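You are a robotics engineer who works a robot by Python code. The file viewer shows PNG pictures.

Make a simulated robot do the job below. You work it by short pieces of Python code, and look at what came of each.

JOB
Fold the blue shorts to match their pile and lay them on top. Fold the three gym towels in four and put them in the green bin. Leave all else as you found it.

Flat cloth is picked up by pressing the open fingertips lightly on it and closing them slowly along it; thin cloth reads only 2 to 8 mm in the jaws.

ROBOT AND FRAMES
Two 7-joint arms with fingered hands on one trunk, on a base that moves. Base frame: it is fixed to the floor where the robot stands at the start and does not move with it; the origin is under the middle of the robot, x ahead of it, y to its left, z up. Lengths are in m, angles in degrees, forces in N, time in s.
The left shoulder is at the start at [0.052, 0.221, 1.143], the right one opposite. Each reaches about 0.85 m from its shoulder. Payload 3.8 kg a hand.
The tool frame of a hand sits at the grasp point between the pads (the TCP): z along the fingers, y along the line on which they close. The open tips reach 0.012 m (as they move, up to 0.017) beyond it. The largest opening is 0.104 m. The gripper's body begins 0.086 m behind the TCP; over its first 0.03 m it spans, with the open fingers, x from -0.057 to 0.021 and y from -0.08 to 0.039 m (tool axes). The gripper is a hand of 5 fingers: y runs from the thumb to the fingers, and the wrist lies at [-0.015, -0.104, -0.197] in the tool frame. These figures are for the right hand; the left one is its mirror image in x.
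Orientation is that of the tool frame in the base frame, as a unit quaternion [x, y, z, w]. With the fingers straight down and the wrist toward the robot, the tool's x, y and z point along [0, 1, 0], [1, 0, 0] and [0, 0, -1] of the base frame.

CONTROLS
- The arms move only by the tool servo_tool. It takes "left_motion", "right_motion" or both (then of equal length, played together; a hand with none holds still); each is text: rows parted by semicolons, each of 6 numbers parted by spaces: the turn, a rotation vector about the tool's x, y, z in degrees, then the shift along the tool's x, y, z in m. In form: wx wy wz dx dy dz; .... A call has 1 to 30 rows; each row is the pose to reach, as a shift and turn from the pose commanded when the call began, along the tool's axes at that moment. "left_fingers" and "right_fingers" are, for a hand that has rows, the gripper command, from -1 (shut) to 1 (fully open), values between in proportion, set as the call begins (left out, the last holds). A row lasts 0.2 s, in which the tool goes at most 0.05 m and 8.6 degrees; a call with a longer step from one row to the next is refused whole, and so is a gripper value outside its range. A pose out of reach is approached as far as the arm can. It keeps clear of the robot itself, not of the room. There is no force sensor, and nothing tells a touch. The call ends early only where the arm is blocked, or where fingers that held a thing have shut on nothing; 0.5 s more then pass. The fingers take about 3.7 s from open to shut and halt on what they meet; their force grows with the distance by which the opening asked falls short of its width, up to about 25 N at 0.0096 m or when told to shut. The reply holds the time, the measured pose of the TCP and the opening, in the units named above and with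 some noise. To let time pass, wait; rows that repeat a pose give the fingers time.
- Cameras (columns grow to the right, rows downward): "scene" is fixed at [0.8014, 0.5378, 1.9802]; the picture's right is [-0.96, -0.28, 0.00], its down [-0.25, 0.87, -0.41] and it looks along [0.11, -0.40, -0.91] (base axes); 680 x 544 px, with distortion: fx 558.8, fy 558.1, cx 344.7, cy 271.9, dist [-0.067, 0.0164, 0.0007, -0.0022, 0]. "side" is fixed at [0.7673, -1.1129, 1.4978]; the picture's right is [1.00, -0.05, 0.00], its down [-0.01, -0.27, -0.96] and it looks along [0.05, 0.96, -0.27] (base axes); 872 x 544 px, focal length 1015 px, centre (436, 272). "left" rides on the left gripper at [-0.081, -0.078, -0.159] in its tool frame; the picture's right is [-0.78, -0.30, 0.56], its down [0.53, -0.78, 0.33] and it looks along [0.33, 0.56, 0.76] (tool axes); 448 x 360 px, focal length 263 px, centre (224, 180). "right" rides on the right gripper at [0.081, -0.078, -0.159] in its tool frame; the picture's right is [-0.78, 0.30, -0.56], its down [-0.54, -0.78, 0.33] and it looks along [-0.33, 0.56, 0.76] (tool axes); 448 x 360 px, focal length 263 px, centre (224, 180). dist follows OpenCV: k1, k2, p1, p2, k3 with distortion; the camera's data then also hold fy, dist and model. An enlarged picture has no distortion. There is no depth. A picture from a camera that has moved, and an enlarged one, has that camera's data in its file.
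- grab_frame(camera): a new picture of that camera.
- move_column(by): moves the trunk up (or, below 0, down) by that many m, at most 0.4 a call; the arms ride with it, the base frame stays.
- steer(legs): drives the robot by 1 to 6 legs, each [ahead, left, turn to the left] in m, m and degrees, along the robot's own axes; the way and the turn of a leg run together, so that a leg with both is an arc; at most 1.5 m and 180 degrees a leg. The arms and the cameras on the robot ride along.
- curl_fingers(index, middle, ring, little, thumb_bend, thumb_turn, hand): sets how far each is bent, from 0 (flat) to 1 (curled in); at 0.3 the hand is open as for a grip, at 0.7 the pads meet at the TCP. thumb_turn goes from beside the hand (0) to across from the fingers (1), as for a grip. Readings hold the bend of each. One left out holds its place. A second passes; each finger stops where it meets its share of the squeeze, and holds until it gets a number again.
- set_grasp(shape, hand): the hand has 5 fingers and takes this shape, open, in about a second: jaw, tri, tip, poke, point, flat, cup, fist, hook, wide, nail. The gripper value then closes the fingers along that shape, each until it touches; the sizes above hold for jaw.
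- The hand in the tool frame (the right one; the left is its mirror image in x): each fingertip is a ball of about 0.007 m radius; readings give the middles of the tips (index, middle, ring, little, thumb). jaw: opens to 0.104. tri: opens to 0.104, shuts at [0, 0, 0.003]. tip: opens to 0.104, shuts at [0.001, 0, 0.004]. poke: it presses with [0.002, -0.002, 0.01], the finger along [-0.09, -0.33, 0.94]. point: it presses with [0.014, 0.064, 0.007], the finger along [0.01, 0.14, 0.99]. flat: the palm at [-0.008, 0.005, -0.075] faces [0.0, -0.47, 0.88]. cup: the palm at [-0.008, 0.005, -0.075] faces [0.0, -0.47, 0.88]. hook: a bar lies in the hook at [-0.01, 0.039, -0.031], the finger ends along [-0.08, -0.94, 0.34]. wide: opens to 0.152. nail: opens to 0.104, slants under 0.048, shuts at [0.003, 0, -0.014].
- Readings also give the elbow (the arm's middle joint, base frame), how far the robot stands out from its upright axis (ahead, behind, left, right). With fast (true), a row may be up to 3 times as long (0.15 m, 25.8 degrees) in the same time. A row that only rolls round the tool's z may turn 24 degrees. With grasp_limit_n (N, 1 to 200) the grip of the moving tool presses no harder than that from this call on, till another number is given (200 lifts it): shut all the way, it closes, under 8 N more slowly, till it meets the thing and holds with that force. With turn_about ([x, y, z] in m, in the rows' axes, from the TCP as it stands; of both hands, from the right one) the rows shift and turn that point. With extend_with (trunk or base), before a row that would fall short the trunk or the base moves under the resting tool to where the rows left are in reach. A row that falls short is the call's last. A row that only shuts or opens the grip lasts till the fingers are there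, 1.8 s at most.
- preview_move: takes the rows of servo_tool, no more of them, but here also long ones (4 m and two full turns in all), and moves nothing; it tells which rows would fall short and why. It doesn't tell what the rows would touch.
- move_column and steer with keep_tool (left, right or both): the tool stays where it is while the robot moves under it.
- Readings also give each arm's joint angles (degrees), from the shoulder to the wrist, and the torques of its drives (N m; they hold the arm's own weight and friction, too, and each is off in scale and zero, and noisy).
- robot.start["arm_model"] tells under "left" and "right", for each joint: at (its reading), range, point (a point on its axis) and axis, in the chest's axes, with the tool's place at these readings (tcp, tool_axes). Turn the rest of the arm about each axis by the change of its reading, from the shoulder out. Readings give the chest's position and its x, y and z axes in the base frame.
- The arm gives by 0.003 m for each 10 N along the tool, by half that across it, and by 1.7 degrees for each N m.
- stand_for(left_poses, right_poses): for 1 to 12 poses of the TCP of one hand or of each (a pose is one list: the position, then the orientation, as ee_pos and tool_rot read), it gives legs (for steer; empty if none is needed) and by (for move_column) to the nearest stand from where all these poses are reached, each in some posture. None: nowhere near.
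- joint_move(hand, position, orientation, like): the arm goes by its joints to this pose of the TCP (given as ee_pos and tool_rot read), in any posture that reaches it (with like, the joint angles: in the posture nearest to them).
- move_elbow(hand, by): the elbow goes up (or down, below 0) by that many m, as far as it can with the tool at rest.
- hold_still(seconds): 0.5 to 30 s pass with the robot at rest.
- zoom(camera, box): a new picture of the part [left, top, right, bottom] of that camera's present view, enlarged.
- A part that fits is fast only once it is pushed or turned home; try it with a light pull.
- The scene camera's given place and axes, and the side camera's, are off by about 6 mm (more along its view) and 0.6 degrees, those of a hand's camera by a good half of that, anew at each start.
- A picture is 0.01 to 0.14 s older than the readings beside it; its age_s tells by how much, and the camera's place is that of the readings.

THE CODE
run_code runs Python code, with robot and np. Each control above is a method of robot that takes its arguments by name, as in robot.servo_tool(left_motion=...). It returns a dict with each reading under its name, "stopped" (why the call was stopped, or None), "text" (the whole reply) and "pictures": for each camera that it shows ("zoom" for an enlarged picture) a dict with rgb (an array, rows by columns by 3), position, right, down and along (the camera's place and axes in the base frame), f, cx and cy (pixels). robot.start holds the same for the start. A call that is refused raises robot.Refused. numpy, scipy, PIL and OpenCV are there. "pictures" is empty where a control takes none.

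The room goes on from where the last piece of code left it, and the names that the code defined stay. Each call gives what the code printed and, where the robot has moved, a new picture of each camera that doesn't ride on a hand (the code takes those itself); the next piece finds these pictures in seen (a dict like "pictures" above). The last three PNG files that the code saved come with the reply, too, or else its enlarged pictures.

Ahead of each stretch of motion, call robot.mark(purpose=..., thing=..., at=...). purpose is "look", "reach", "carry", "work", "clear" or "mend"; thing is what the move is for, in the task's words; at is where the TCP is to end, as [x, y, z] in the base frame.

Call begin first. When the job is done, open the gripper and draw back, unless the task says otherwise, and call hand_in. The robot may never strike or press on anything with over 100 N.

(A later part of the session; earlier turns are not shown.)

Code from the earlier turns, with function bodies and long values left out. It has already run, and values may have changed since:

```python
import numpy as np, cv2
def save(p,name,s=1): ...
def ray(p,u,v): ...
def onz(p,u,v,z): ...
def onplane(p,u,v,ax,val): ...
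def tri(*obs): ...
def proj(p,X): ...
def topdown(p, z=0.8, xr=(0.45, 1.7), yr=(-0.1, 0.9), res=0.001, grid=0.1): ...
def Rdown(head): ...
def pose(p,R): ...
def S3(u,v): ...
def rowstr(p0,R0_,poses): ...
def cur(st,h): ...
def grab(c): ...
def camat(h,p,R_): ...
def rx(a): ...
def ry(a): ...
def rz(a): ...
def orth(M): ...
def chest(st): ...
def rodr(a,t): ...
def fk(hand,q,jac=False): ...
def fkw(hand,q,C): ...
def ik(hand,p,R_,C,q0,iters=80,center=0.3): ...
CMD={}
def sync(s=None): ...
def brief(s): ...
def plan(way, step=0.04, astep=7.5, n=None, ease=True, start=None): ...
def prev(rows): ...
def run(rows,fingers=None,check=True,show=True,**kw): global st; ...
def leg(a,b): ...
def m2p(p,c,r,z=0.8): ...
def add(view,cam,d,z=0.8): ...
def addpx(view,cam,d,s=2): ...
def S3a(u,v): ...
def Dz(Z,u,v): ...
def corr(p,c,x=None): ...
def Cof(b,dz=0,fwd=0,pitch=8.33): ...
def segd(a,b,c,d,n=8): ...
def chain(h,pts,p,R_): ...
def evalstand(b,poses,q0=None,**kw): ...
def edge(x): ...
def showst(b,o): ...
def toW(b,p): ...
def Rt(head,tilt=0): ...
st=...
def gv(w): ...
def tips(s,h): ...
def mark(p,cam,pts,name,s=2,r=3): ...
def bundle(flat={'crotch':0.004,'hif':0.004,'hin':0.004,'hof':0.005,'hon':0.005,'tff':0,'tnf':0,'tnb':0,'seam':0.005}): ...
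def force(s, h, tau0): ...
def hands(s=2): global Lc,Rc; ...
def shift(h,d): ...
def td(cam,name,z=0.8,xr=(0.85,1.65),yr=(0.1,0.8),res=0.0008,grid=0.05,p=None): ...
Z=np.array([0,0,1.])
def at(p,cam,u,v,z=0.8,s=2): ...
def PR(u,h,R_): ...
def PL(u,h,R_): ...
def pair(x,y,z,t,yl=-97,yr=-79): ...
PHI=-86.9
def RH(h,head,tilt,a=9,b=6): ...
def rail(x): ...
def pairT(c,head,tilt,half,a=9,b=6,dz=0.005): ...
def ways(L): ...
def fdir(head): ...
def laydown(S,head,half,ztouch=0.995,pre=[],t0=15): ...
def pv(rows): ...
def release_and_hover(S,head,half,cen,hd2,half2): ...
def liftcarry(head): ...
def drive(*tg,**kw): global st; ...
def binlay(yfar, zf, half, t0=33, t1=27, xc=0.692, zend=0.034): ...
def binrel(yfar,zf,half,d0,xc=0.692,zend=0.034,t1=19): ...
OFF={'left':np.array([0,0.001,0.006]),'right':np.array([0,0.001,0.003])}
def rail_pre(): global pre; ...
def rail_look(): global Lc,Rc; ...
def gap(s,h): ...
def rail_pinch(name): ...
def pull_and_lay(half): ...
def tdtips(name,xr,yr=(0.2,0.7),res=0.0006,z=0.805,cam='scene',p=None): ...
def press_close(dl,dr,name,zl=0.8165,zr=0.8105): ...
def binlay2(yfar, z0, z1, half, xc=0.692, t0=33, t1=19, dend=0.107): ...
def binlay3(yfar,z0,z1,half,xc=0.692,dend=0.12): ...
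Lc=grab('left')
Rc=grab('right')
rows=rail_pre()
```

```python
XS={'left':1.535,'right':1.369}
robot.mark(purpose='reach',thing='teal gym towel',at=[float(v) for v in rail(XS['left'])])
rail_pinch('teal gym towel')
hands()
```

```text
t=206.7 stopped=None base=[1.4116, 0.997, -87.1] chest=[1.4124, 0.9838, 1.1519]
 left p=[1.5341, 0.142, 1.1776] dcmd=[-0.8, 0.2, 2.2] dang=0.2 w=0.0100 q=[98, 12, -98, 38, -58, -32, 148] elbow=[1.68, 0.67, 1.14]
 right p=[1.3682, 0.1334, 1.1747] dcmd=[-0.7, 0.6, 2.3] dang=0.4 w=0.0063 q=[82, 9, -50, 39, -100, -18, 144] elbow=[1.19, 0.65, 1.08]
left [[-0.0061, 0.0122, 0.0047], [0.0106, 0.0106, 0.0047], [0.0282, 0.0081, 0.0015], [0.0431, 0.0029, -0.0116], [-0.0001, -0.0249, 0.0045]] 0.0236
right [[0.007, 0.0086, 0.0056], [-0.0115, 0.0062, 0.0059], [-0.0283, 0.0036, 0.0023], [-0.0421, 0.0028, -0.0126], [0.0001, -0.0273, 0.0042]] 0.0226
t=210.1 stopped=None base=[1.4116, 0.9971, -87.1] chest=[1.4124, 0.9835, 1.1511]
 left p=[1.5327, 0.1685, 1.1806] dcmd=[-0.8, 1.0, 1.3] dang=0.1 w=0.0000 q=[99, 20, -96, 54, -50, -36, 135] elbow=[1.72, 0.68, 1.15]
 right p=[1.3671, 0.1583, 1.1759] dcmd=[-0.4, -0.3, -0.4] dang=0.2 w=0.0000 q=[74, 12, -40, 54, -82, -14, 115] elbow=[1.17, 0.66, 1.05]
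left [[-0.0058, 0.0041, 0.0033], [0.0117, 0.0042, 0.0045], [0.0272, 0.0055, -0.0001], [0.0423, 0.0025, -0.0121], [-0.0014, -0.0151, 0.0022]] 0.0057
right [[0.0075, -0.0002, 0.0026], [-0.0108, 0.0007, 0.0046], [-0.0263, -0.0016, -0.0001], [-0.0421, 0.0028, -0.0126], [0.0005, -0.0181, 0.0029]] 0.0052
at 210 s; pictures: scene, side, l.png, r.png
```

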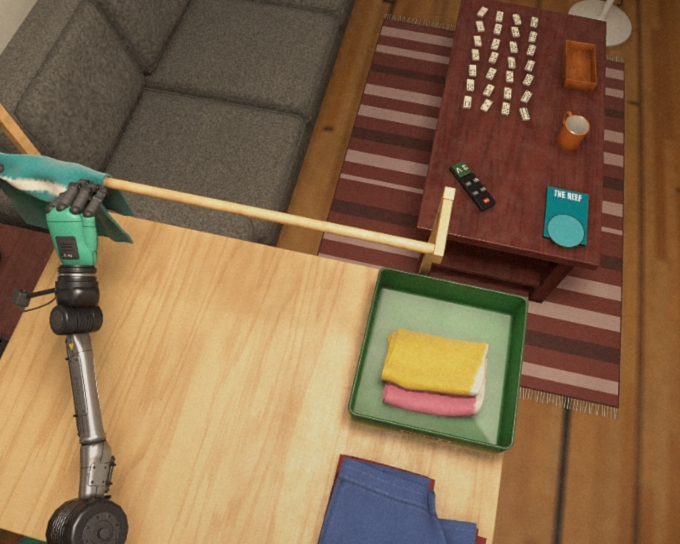

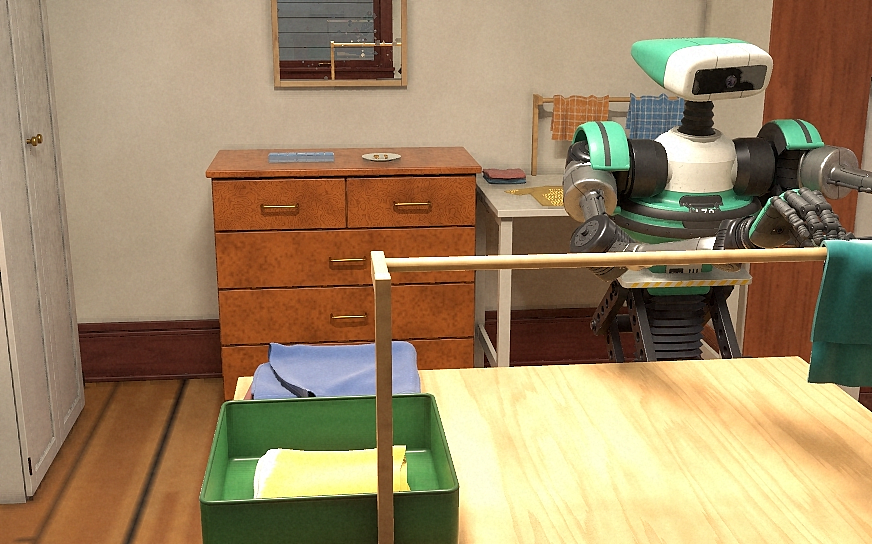

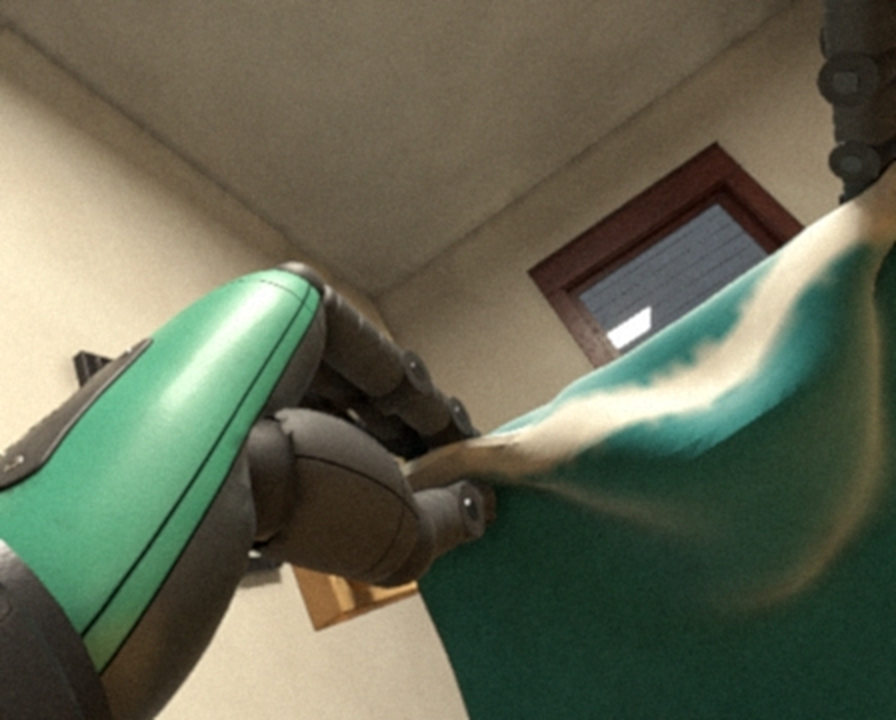

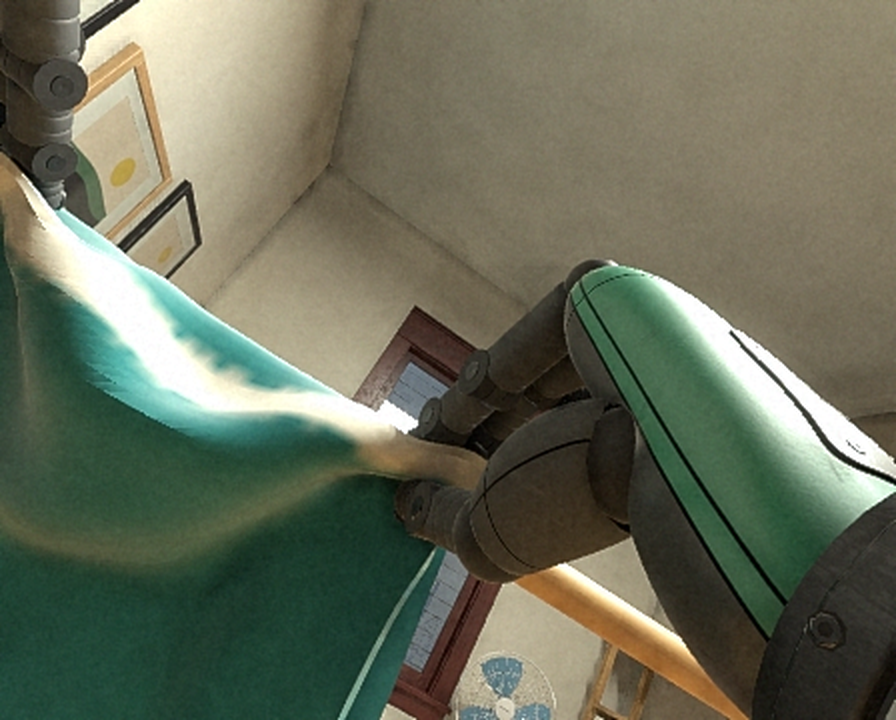

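```python
def pull_and_lay_m(half):
    b=st['robot x, y, heading'];c0=(CMD['left'][0]+CMD['right'][0])/2;c0[2]=0;bk=-fdir(PHI)
    S=toW(b,[0.541,-0.12,0]);hd=b[2]-44.8;f=fdir(hd)
    W=[pairT(c0+bk*0.06+Z*1.215,PHI,63,half-0.002),pairT(c0+bk*0.15+Z*1.235,PHI,44,half),pairT(c0+bk*0.21+np.array([-0.04,0,1.2]),PHI-6,29,half),
       pairT(S+f*0.05+np.array([0.033,-0.027,1.095]),hd+17,16,half)]
    return laydown(S,hd,half,ztouch=0.993,pre=W),S,hd
HALF=np.linalg.norm((CMD['left'][0]-CMD['right'][0])[:2])/2+0.0045
rows,SP,HD=pull_and_lay_m(HALF)
print(HALF,SP,HD,len(rows['left']))
print(prev(rows))
for a,b in zip(rows['left'],rows['right']): print(np.round((a[0]+b[0])/2,3))
z=robot.zoom(camera='side',box=[740,200,872,420])['pictures']['zoom'];save(z,'z.png',1)
z=robot.zoom(camera='scene',box=[0,120,170,290])['pictures']['zoom'];save(z,'z2.png',1)
```

```text
0.08762092590918363 [1.31912446 0.45072167 0.        ] -131.89999999999998 28
every row is in reach
[1.45  0.181 1.192]
[1.448 0.211 1.212]
[1.446 0.243 1.224]
[1.445 0.278 1.233]
[1.443 0.311 1.237]
[1.431 0.341 1.23 ]
[1.408 0.367 1.211]
[1.388 0.378 1.19 ]
[1.366 0.384 1.161]
[1.344 0.388 1.129]
[1.321 0.387 1.1  ]
[1.298 0.382 1.076]
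[1.275 0.376 1.054]
[1.251 0.367 1.034]
[1.24  0.363 1.025]
[1.242 0.365 1.012]
[1.248 0.371 0.991]
[1.257 0.382 0.975]
[1.27  0.396 0.96 ]
[1.282 0.409 0.945]
[1.293 0.422 0.93 ]
[1.304 0.434 0.914]
[1.315 0.446 0.899]
[1.327 0.459 0.884]
[1.338 0.472 0.869]
[1.35  0.485 0.855]
[1.362 0.498 0.841]
[1.367 0.504 0.834]
at 212 s; pictures: scene, side, z.png, z2.png
```

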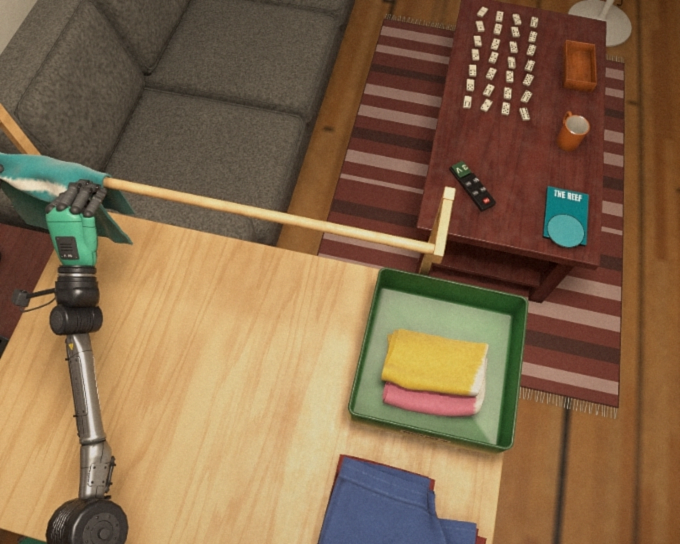

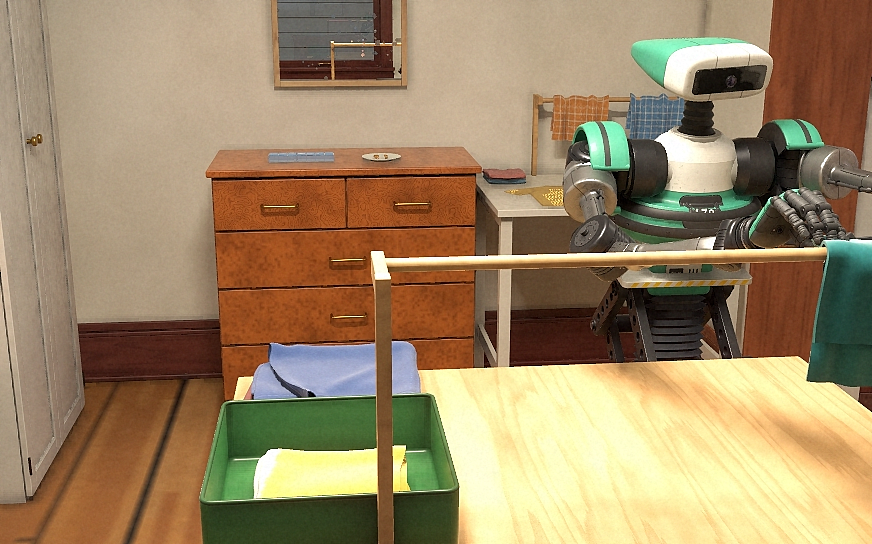

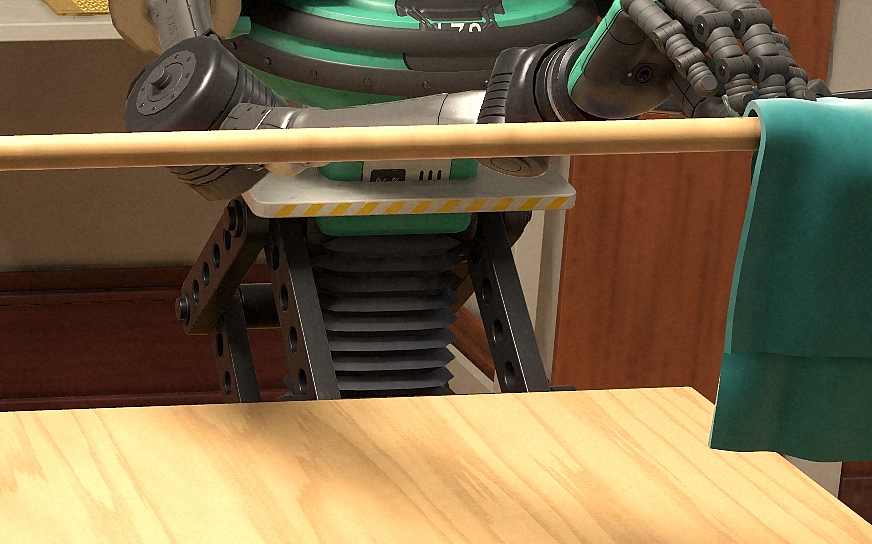

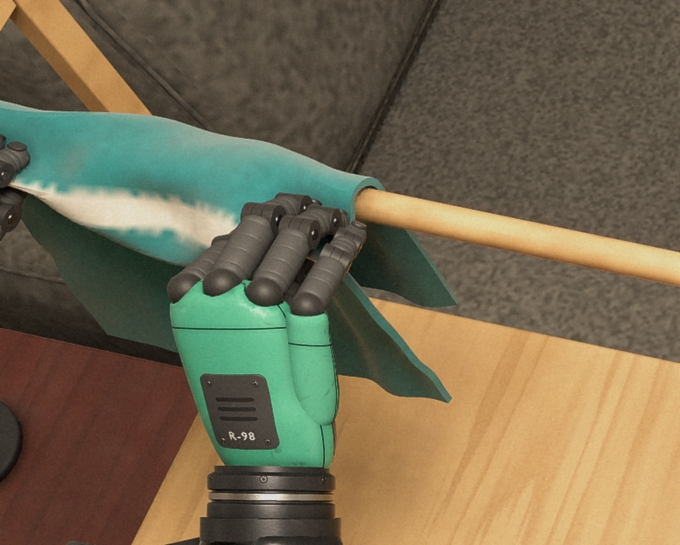

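```python
robot.mark(purpose='work',thing='teal gym towel',at=[float(v) for v in rows['left'][-1][0]])
run(rows,fingers={'left':-1,'right':-1},grasp_limit_n=200)
for h in('left','right'): print(h,gap(st,h))
P0=td('scene','t.png',z=0.803,xr=(1.05,1.6),yr=(0.2,0.7),res=0.0006)
hands()
```

```text
t=218.3 stopped=None base=[1.4116, 0.997, -87.1] chest=[1.4124, 0.9829, 1.1515]
 left p=[1.4324, 0.4458, 0.8365] dcmd=[-0.0, 0.0, -0.5] dang=0.1 w=0.0000 q=[79, 44, -98, 97, 68, -3, 10] elbow=[1.83, 0.75, 1.07]
 right p=[1.3023, 0.5624, 0.8307] dcmd=[0.3, -0.4, -1.3] dang=0.3 w=0.0000 q=[38, 35, -76, 126, -31, -115, 98] elbow=[1.06, 0.79, 0.93]
left 0.0036
right 0.0036
at 218 s; pictures: scene, side, t.png, l.png, r.png
```

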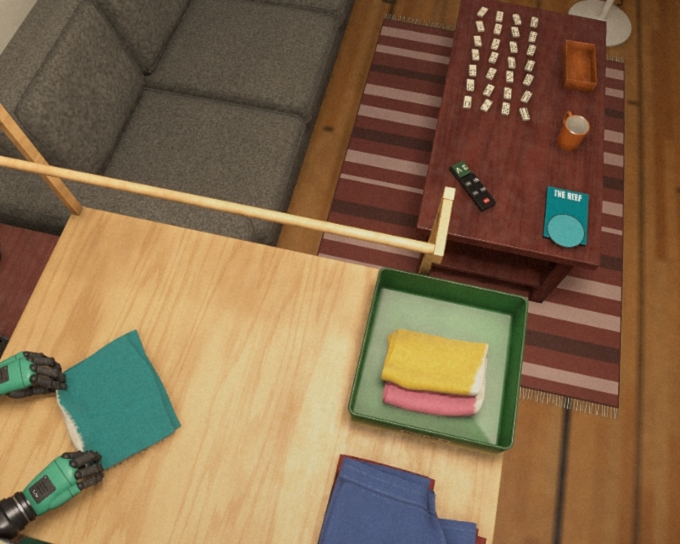

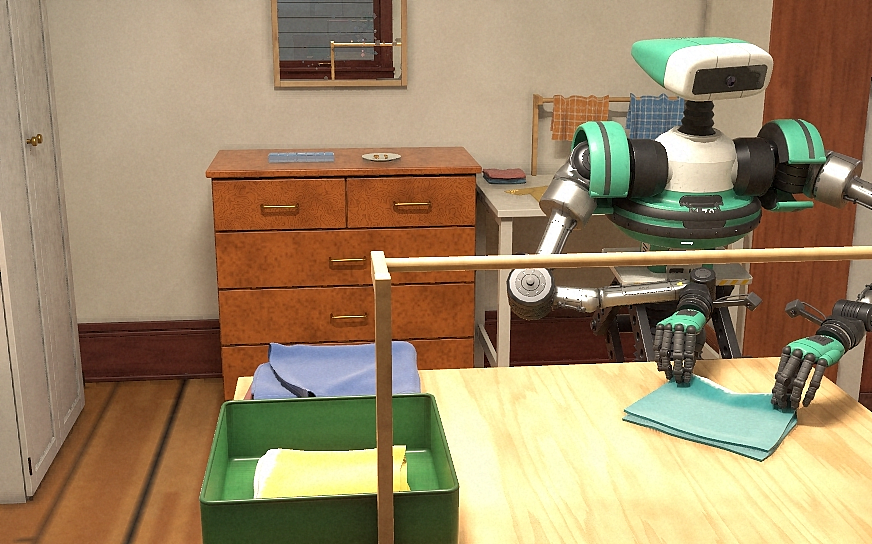

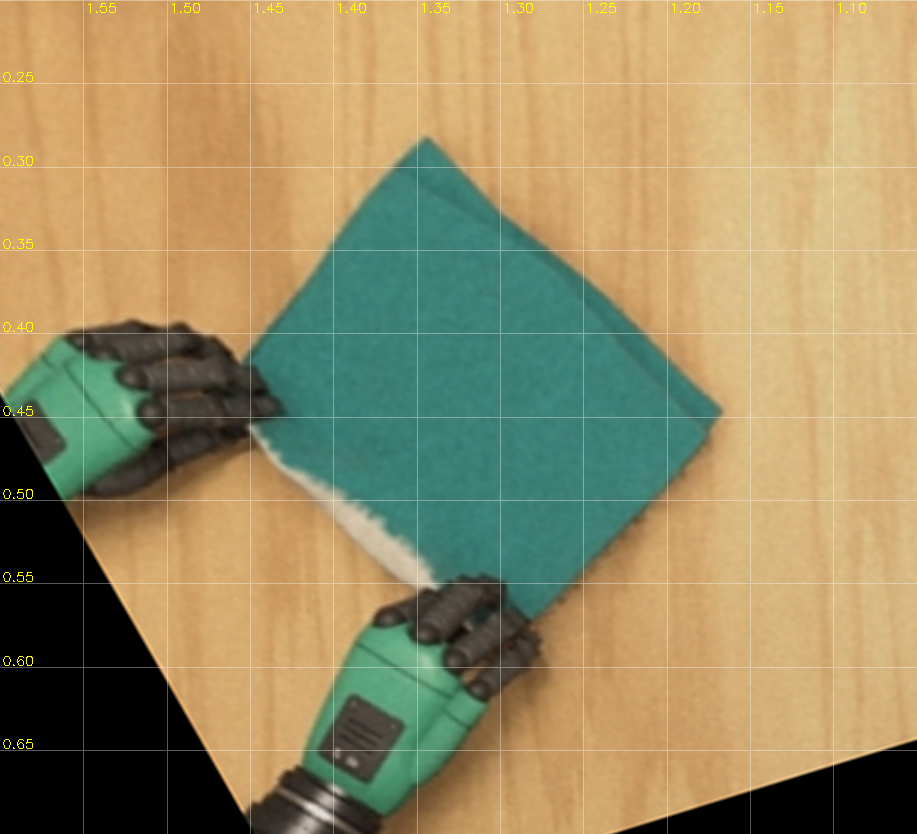

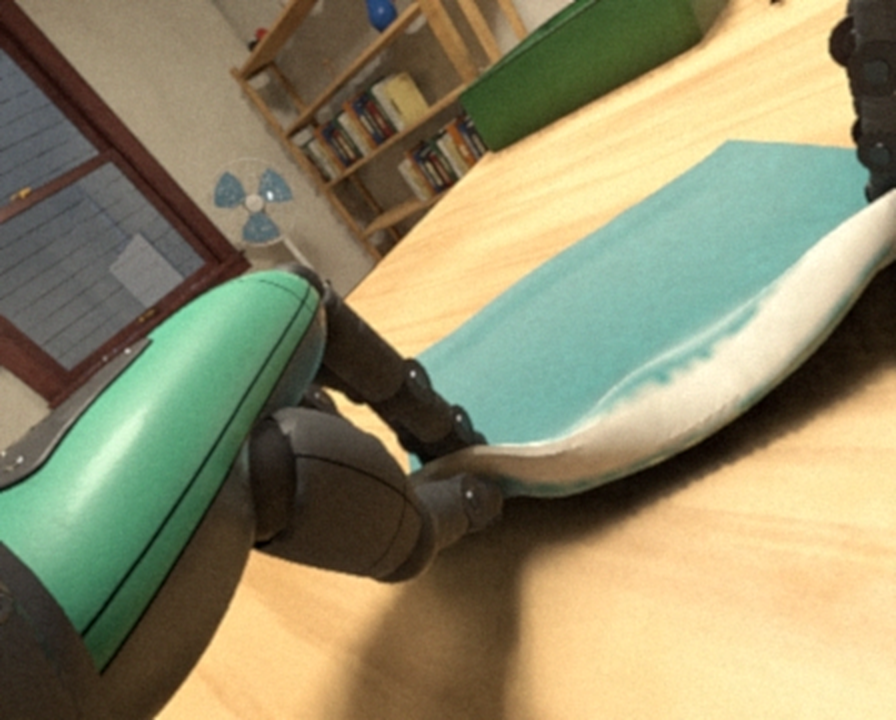

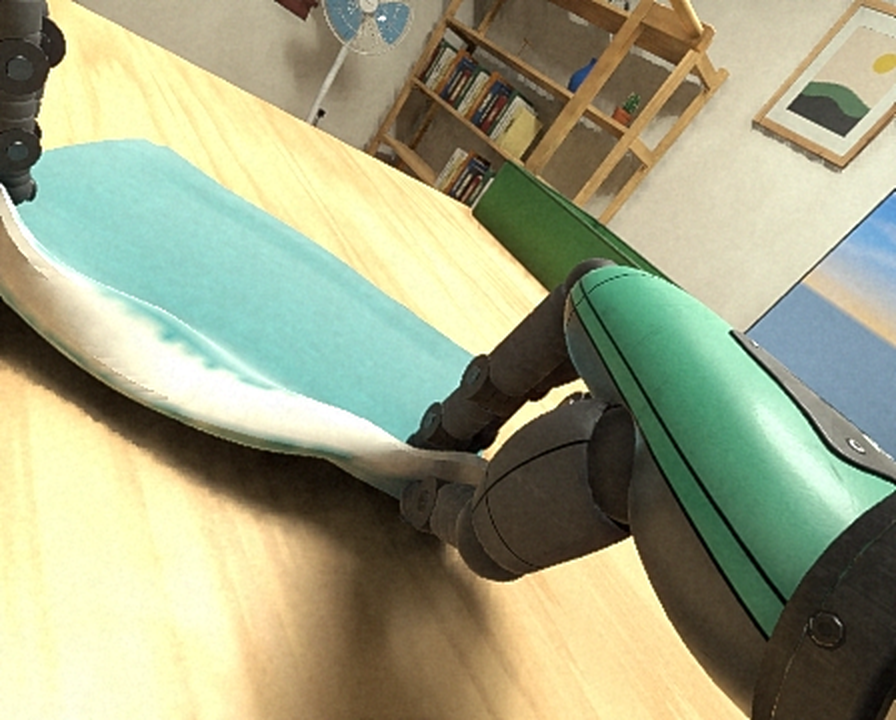

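```python
def release_and_hover_m(S,head,half,cen,hd2,half2):
    f=fdir(head);S=np.array([S[0],S[1],0])
    P=lambda d,z,t:pairT(S+f*d+Z*z,head,t,half)
    a=ways([P(-0.073,0.833,28),P(-0.075,0.834,25),P(-0.078,0.835,22),P(-0.082,0.837,19),P(-0.087,0.840,16),P(-0.092,0.846,13),P(-0.096,0.858,10)])
    c=np.array([cen[0],cen[1],0])
    b=plan(ways([P(-0.09,0.89,6),pairT((S-f*0.05+c)/2+Z*0.915+np.array([-0.007,-0.031,0]),(head+hd2)/2,2,0.095,7,10),pairT(c+Z*0.86,hd2,0,half2,5,14)]),start={h:a[h][-1] for h in a},ease=False)
    return {h:a[h]+b[h] for h in a}
fm=np.array([1.2555,0.365,0]);TR=-132.3;HD2=TR+90
cen=fm-fdir(TR)*0.105
rows=release_and_hover_m(SP,HD,HALF,cen,HD2,0.075)
print(cen,len(rows['left']),prev(rows))
print(rows['left'][-1][0],rows['right'][-1][0])
z=robot.zoom(camera='scene',box=[20,320,200,490])['pictures']['zoom'];save(z,'z2.png',1)
z=robot.zoom(camera='side',box=[600,340,840,480])['pictures']['zoom'];save(z,'z.png',1)
```

```text
[1.32616631 0.44266126 0.        ] 21 every row is in reach
[1.37664225 0.4981336  0.865     ] [1.27569038 0.38718893 0.86      ]
at 218 s; pictures: scene, side, z2.png, z.png
```

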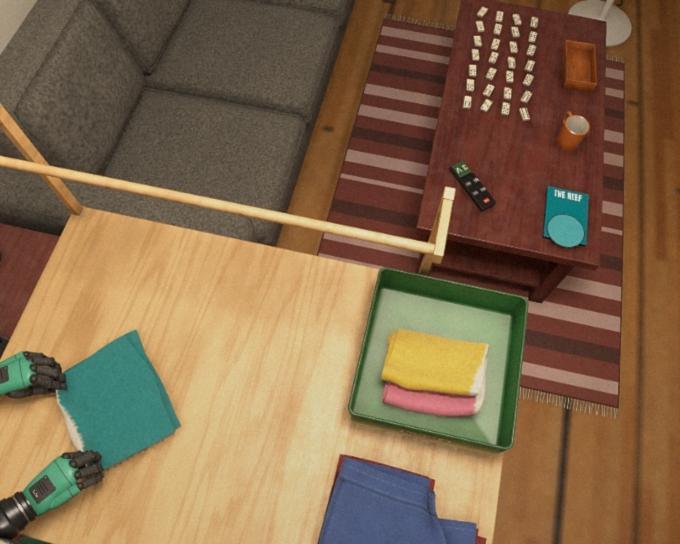

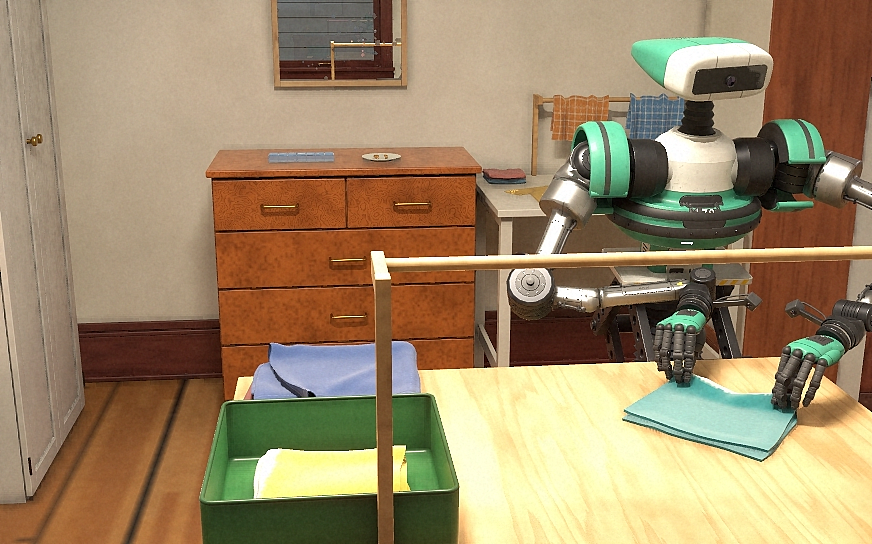

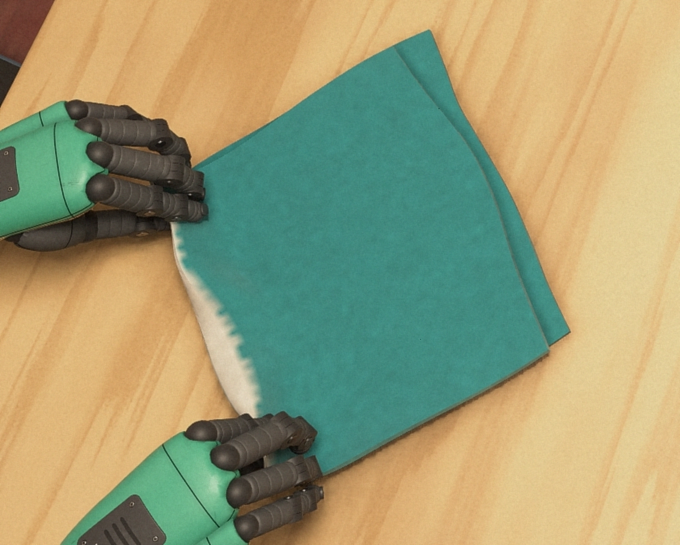

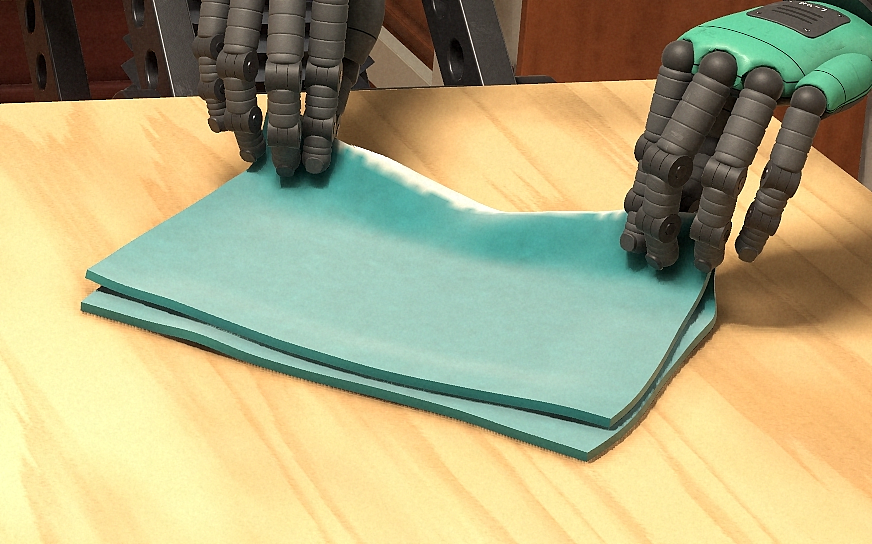

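```python
robot.mark(purpose='reach',thing='teal gym towel',at=[float(v) for v in rows['left'][-1][0]])
run(rows,fingers={'left':gv(0.056),'right':gv(0.056)})
tdtips('t.png',(1.05,1.6))
z=robot.zoom(camera='side',box=[600,310,860,480])['pictures']['zoom'];save(z,'z.png',1)
Lc=grab('left');Rc=grab('right')
save(np.hstack([Lc['rgb'],Rc['rgb']]),'lr.png') if False else None
cv2.imwrite('lr.png',cv2.resize(np.hstack([Lc['rgb'],Rc['rgb']]),None,fx=1.6,fy=1.6)[:,:,::-1])
for h in('left','right'): print(h,np.round(tips(st,h),4))
```

```text
t=223.2 stopped=None base=[1.4116, 0.997, -87.1] chest=[1.4126, 0.983, 1.1508]
 left p=[1.3763, 0.4985, 0.8644] dcmd=[-0.3, 0.4, -0.6] dang=0.3 w=0.0559 q=[102, 6, -108, 95, 57, -90, 126] elbow=[1.65, 0.66, 1.15]
 right p=[1.2763, 0.3872, 0.859] dcmd=[0.6, 0.0, -1.0] dang=0.3 w=0.0570 q=[51, 24, -21, 75, 63, -84, -40] elbow=[1.1, 0.72, 0.96]
left [[1.3907 0.4658 0.8621]
 [1.4048 0.4757 0.86  ]
 [1.4182 0.4844 0.8628]
 [1.433  0.4918 0.874 ]
 [1.3562 0.528  0.8603]]
right [[1.3099 0.376  0.8558]
 [1.302  0.3606 0.8549]
 [1.2953 0.3467 0.8577]
 [1.2873 0.3316 0.8676]
 [1.2453 0.4045 0.855 ]]
at 223 s; pictures: scene, side, t.png, z.png, lr.png
```

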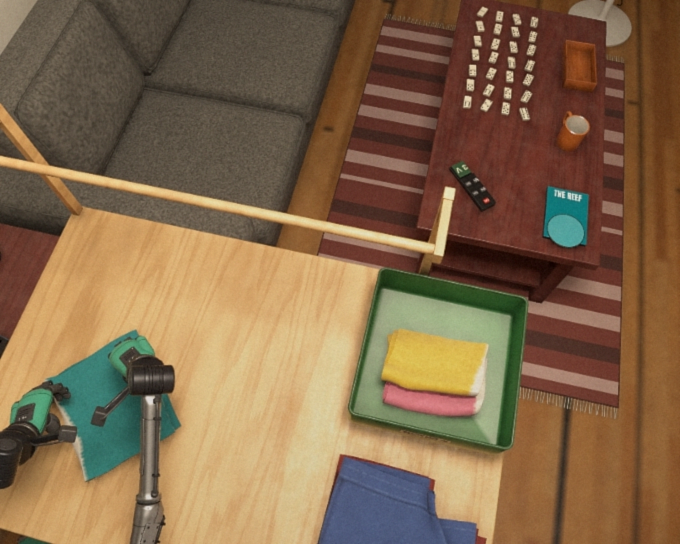

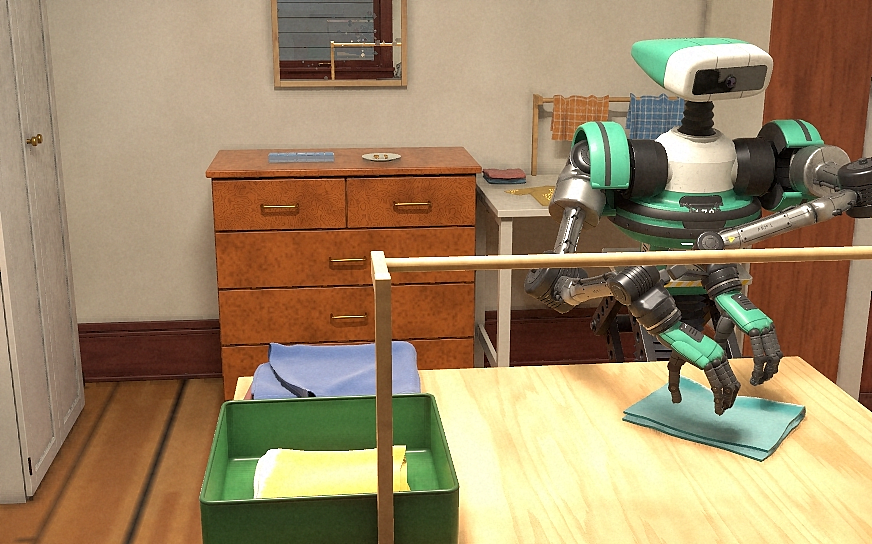

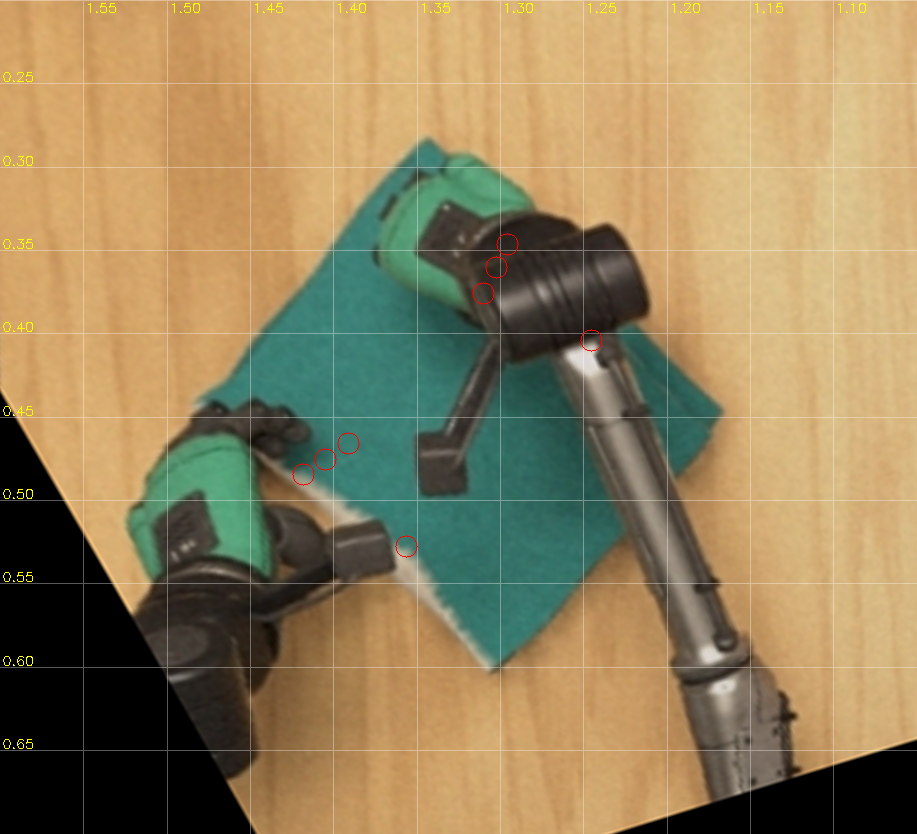

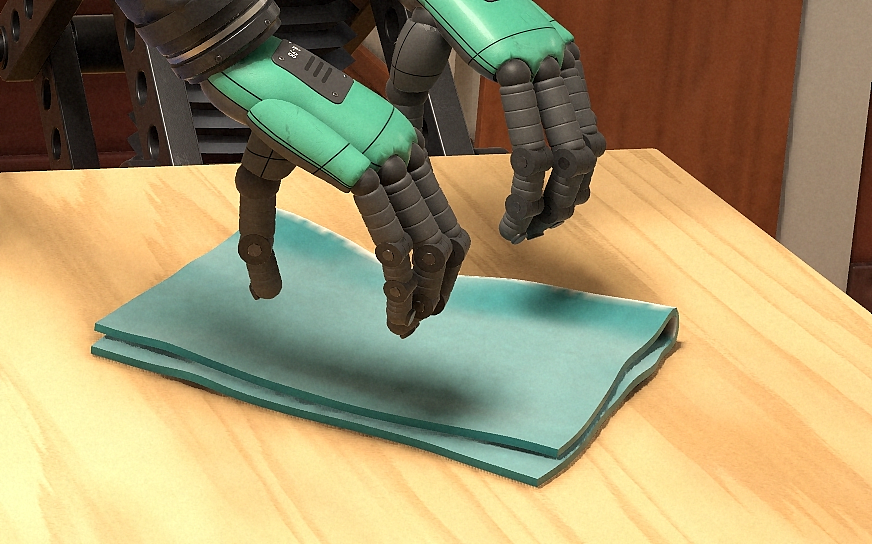

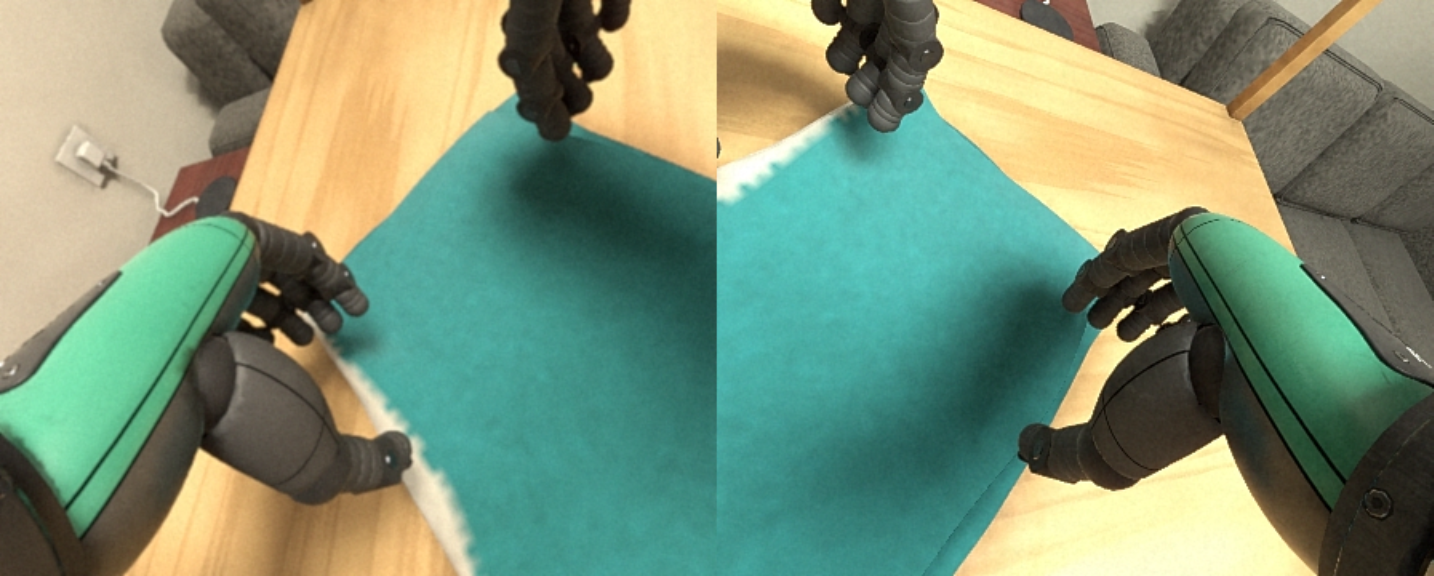

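```python
f=fdir(TR);n=fdir(HD2)
dl=f*0.005-n*0.008;dr=-f*0.002-n*0.001
press_close(dl,dr,'teal gym towel')
z=robot.zoom(camera='side',box=[600,310,860,480])['pictures']['zoom'];save(z,'z.png',1)
Lc=grab('left');Rc=grab('right')
cv2.imwrite('lr.png',cv2.resize(np.hstack([Lc['rgb'],Rc['rgb']]),None,fx=1.6,fy=1.6)[:,:,::-1])
```

```text
t=224.5 stopped=None base=[1.4116, 0.997, -87.1] chest=[1.4128, 0.9842, 1.151]
 left p=[1.367, 0.4998, 0.8192] dcmd=[-0.4, -0.0, 2.7] dang=0.5 w=0.0559 q=[98, 2, -111, 90, 54, -86, 129] elbow=[1.63, 0.66, 1.13]
 right p=[1.2762, 0.388, 0.8138] dcmd=[-0.1, -1.3, 3.3] dang=0.5 w=0.0573 q=[48, 23, -21, 71, 62, -79, -45] elbow=[1.1, 0.73, 0.95]
{'left': -0.0012999999999999644, 'right': 0.0}
t=225.4 stopped=None base=[1.4116, 0.997, -87.1] chest=[1.4127, 0.9842, 1.1508]
 left p=[1.3663, 0.4999, 0.8191] dcmd=[-1.1, 0.1, 3.9] dang=0.4 w=0.0414 q=[98, 2, -111, 90, 54, -86, 129] elbow=[1.64, 0.66, 1.13]
 right p=[1.2768, 0.3882, 0.8139] dcmd=[0.5, -1.1, 3.4] dang=0.5 w=0.0425 q=[48, 23, -21, 72, 62, -79, -45] elbow=[1.1, 0.73, 0.95]
left [[-0.0058, 0.0247, 0.0039], [0.0112, 0.0263, 0.0039], [0.0273, 0.0239, -0.0004], [0.0416, 0.0303, -0.012], [0.0002, -0.032, 0.0032]] 0.043
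right [[0.0059, 0.0255, 0.0045], [-0.0115, 0.026, 0.0036], [-0.0271, 0.0232, 0.0], [-0.0428, 0.0253, -0.0118], [-0.0013, -0.0331, 0.0028]] 0.0451
at 226 s; pictures: scene, side, z.png, lr.png
```

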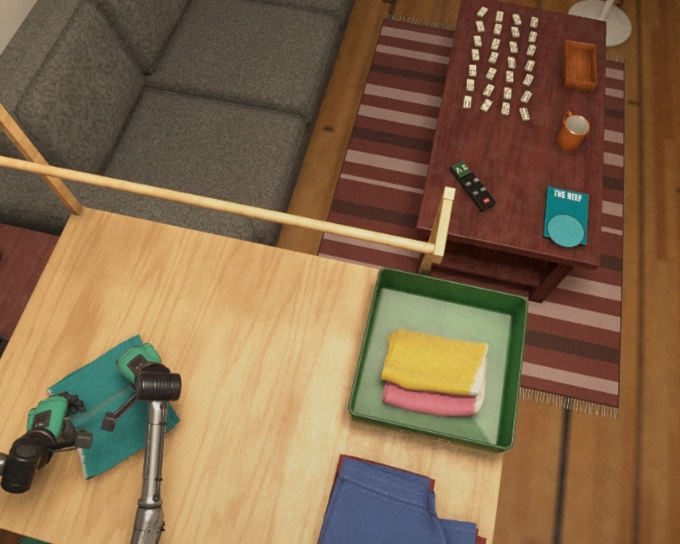

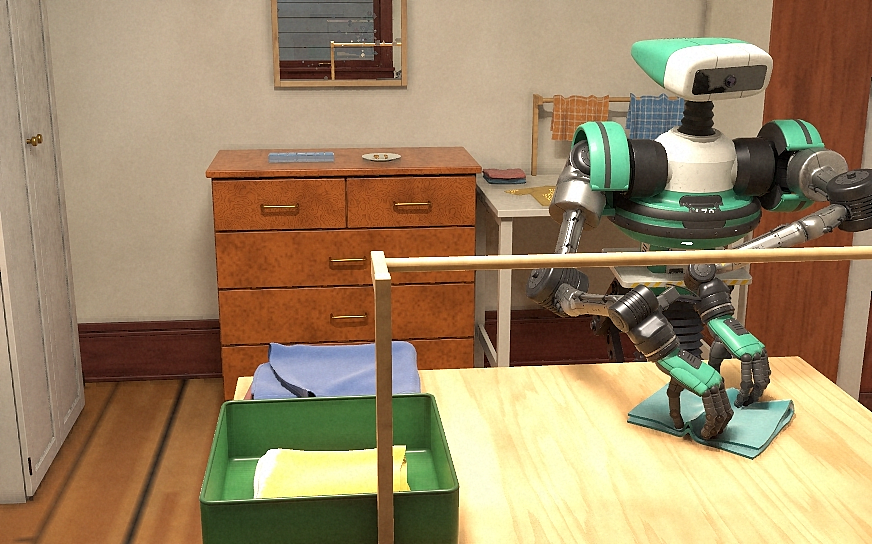

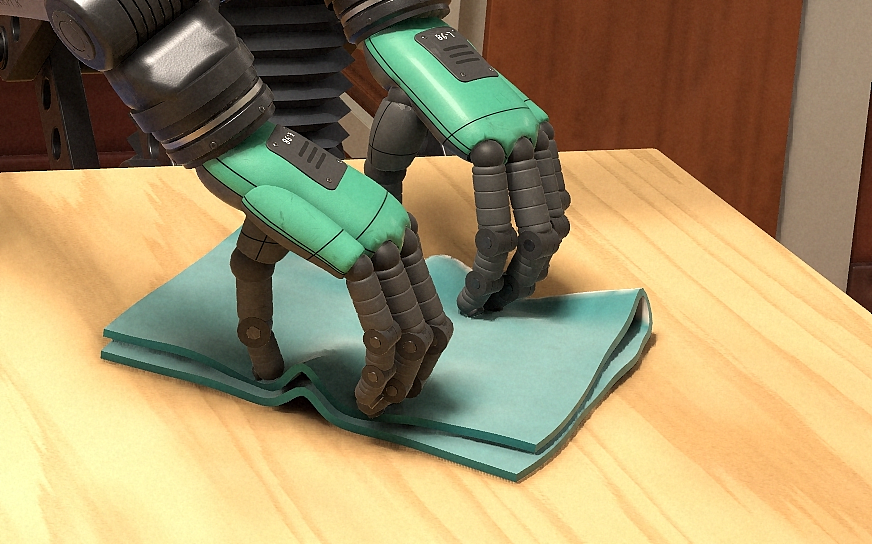

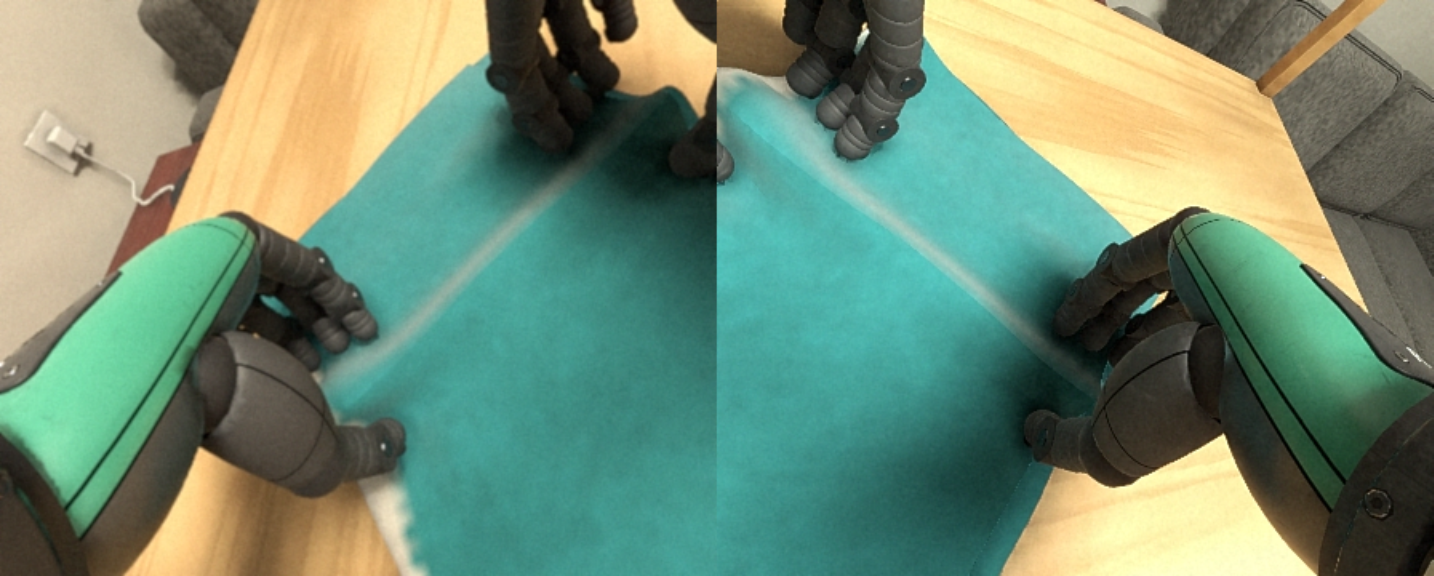

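```python
run({h:[CMD[h]] for h in('left','right')},fingers={'left':-1,'right':-1},check=False)
for h in('left','right'): print(h,st[h+'_fingertips'],gap(st,h))
z=robot.zoom(camera='side',box=[600,310,860,480])['pictures']['zoom'];save(z,'z.png',1)
Lc=grab('left');Rc=grab('right')
cv2.imwrite('lr.png',cv2.resize(np.hstack([Lc['rgb'],Rc['rgb']]),None,fx=1.6,fy=1.6)[:,:,::-1])
```

```text
t=227.6 stopped=None base=[1.4116, 0.9971, -87.1] chest=[1.4128, 0.9845, 1.1508]
 left p=[1.3657, 0.4987, 0.8196] dcmd=[-1.7, -1.1, 4.4] dang=0.4 w=0.0000 q=[98, 2, -111, 90, 54, -86, 128] elbow=[1.63, 0.66, 1.13]
 right p=[1.279, 0.3894, 0.8151] dcmd=[2.7, 0.1, 4.6] dang=0.7 w=0.0037 q=[48, 23, -21, 72, 63, -79, -45] elbow=[1.1, 0.73, 0.95]
left [[-0.0054, 0.0052, 0.0047], [0.0122, 0.0035, 0.0043], [0.0273, 0.0, 0.0011], [0.0419, 0.0004, -0.0133], [-0.0001, -0.0157, 0.0023]] 0.0077
right [[0.0061, 0.0067, 0.0053], [-0.0116, 0.0097, 0.004], [-0.0285, 0.0013, -0.0003], [-0.043, 0.0029, -0.0121], [0.0003, -0.0143, 0.0027]] 0.0079
at 228 s; pictures: scene, side, z.png, lr.png
```

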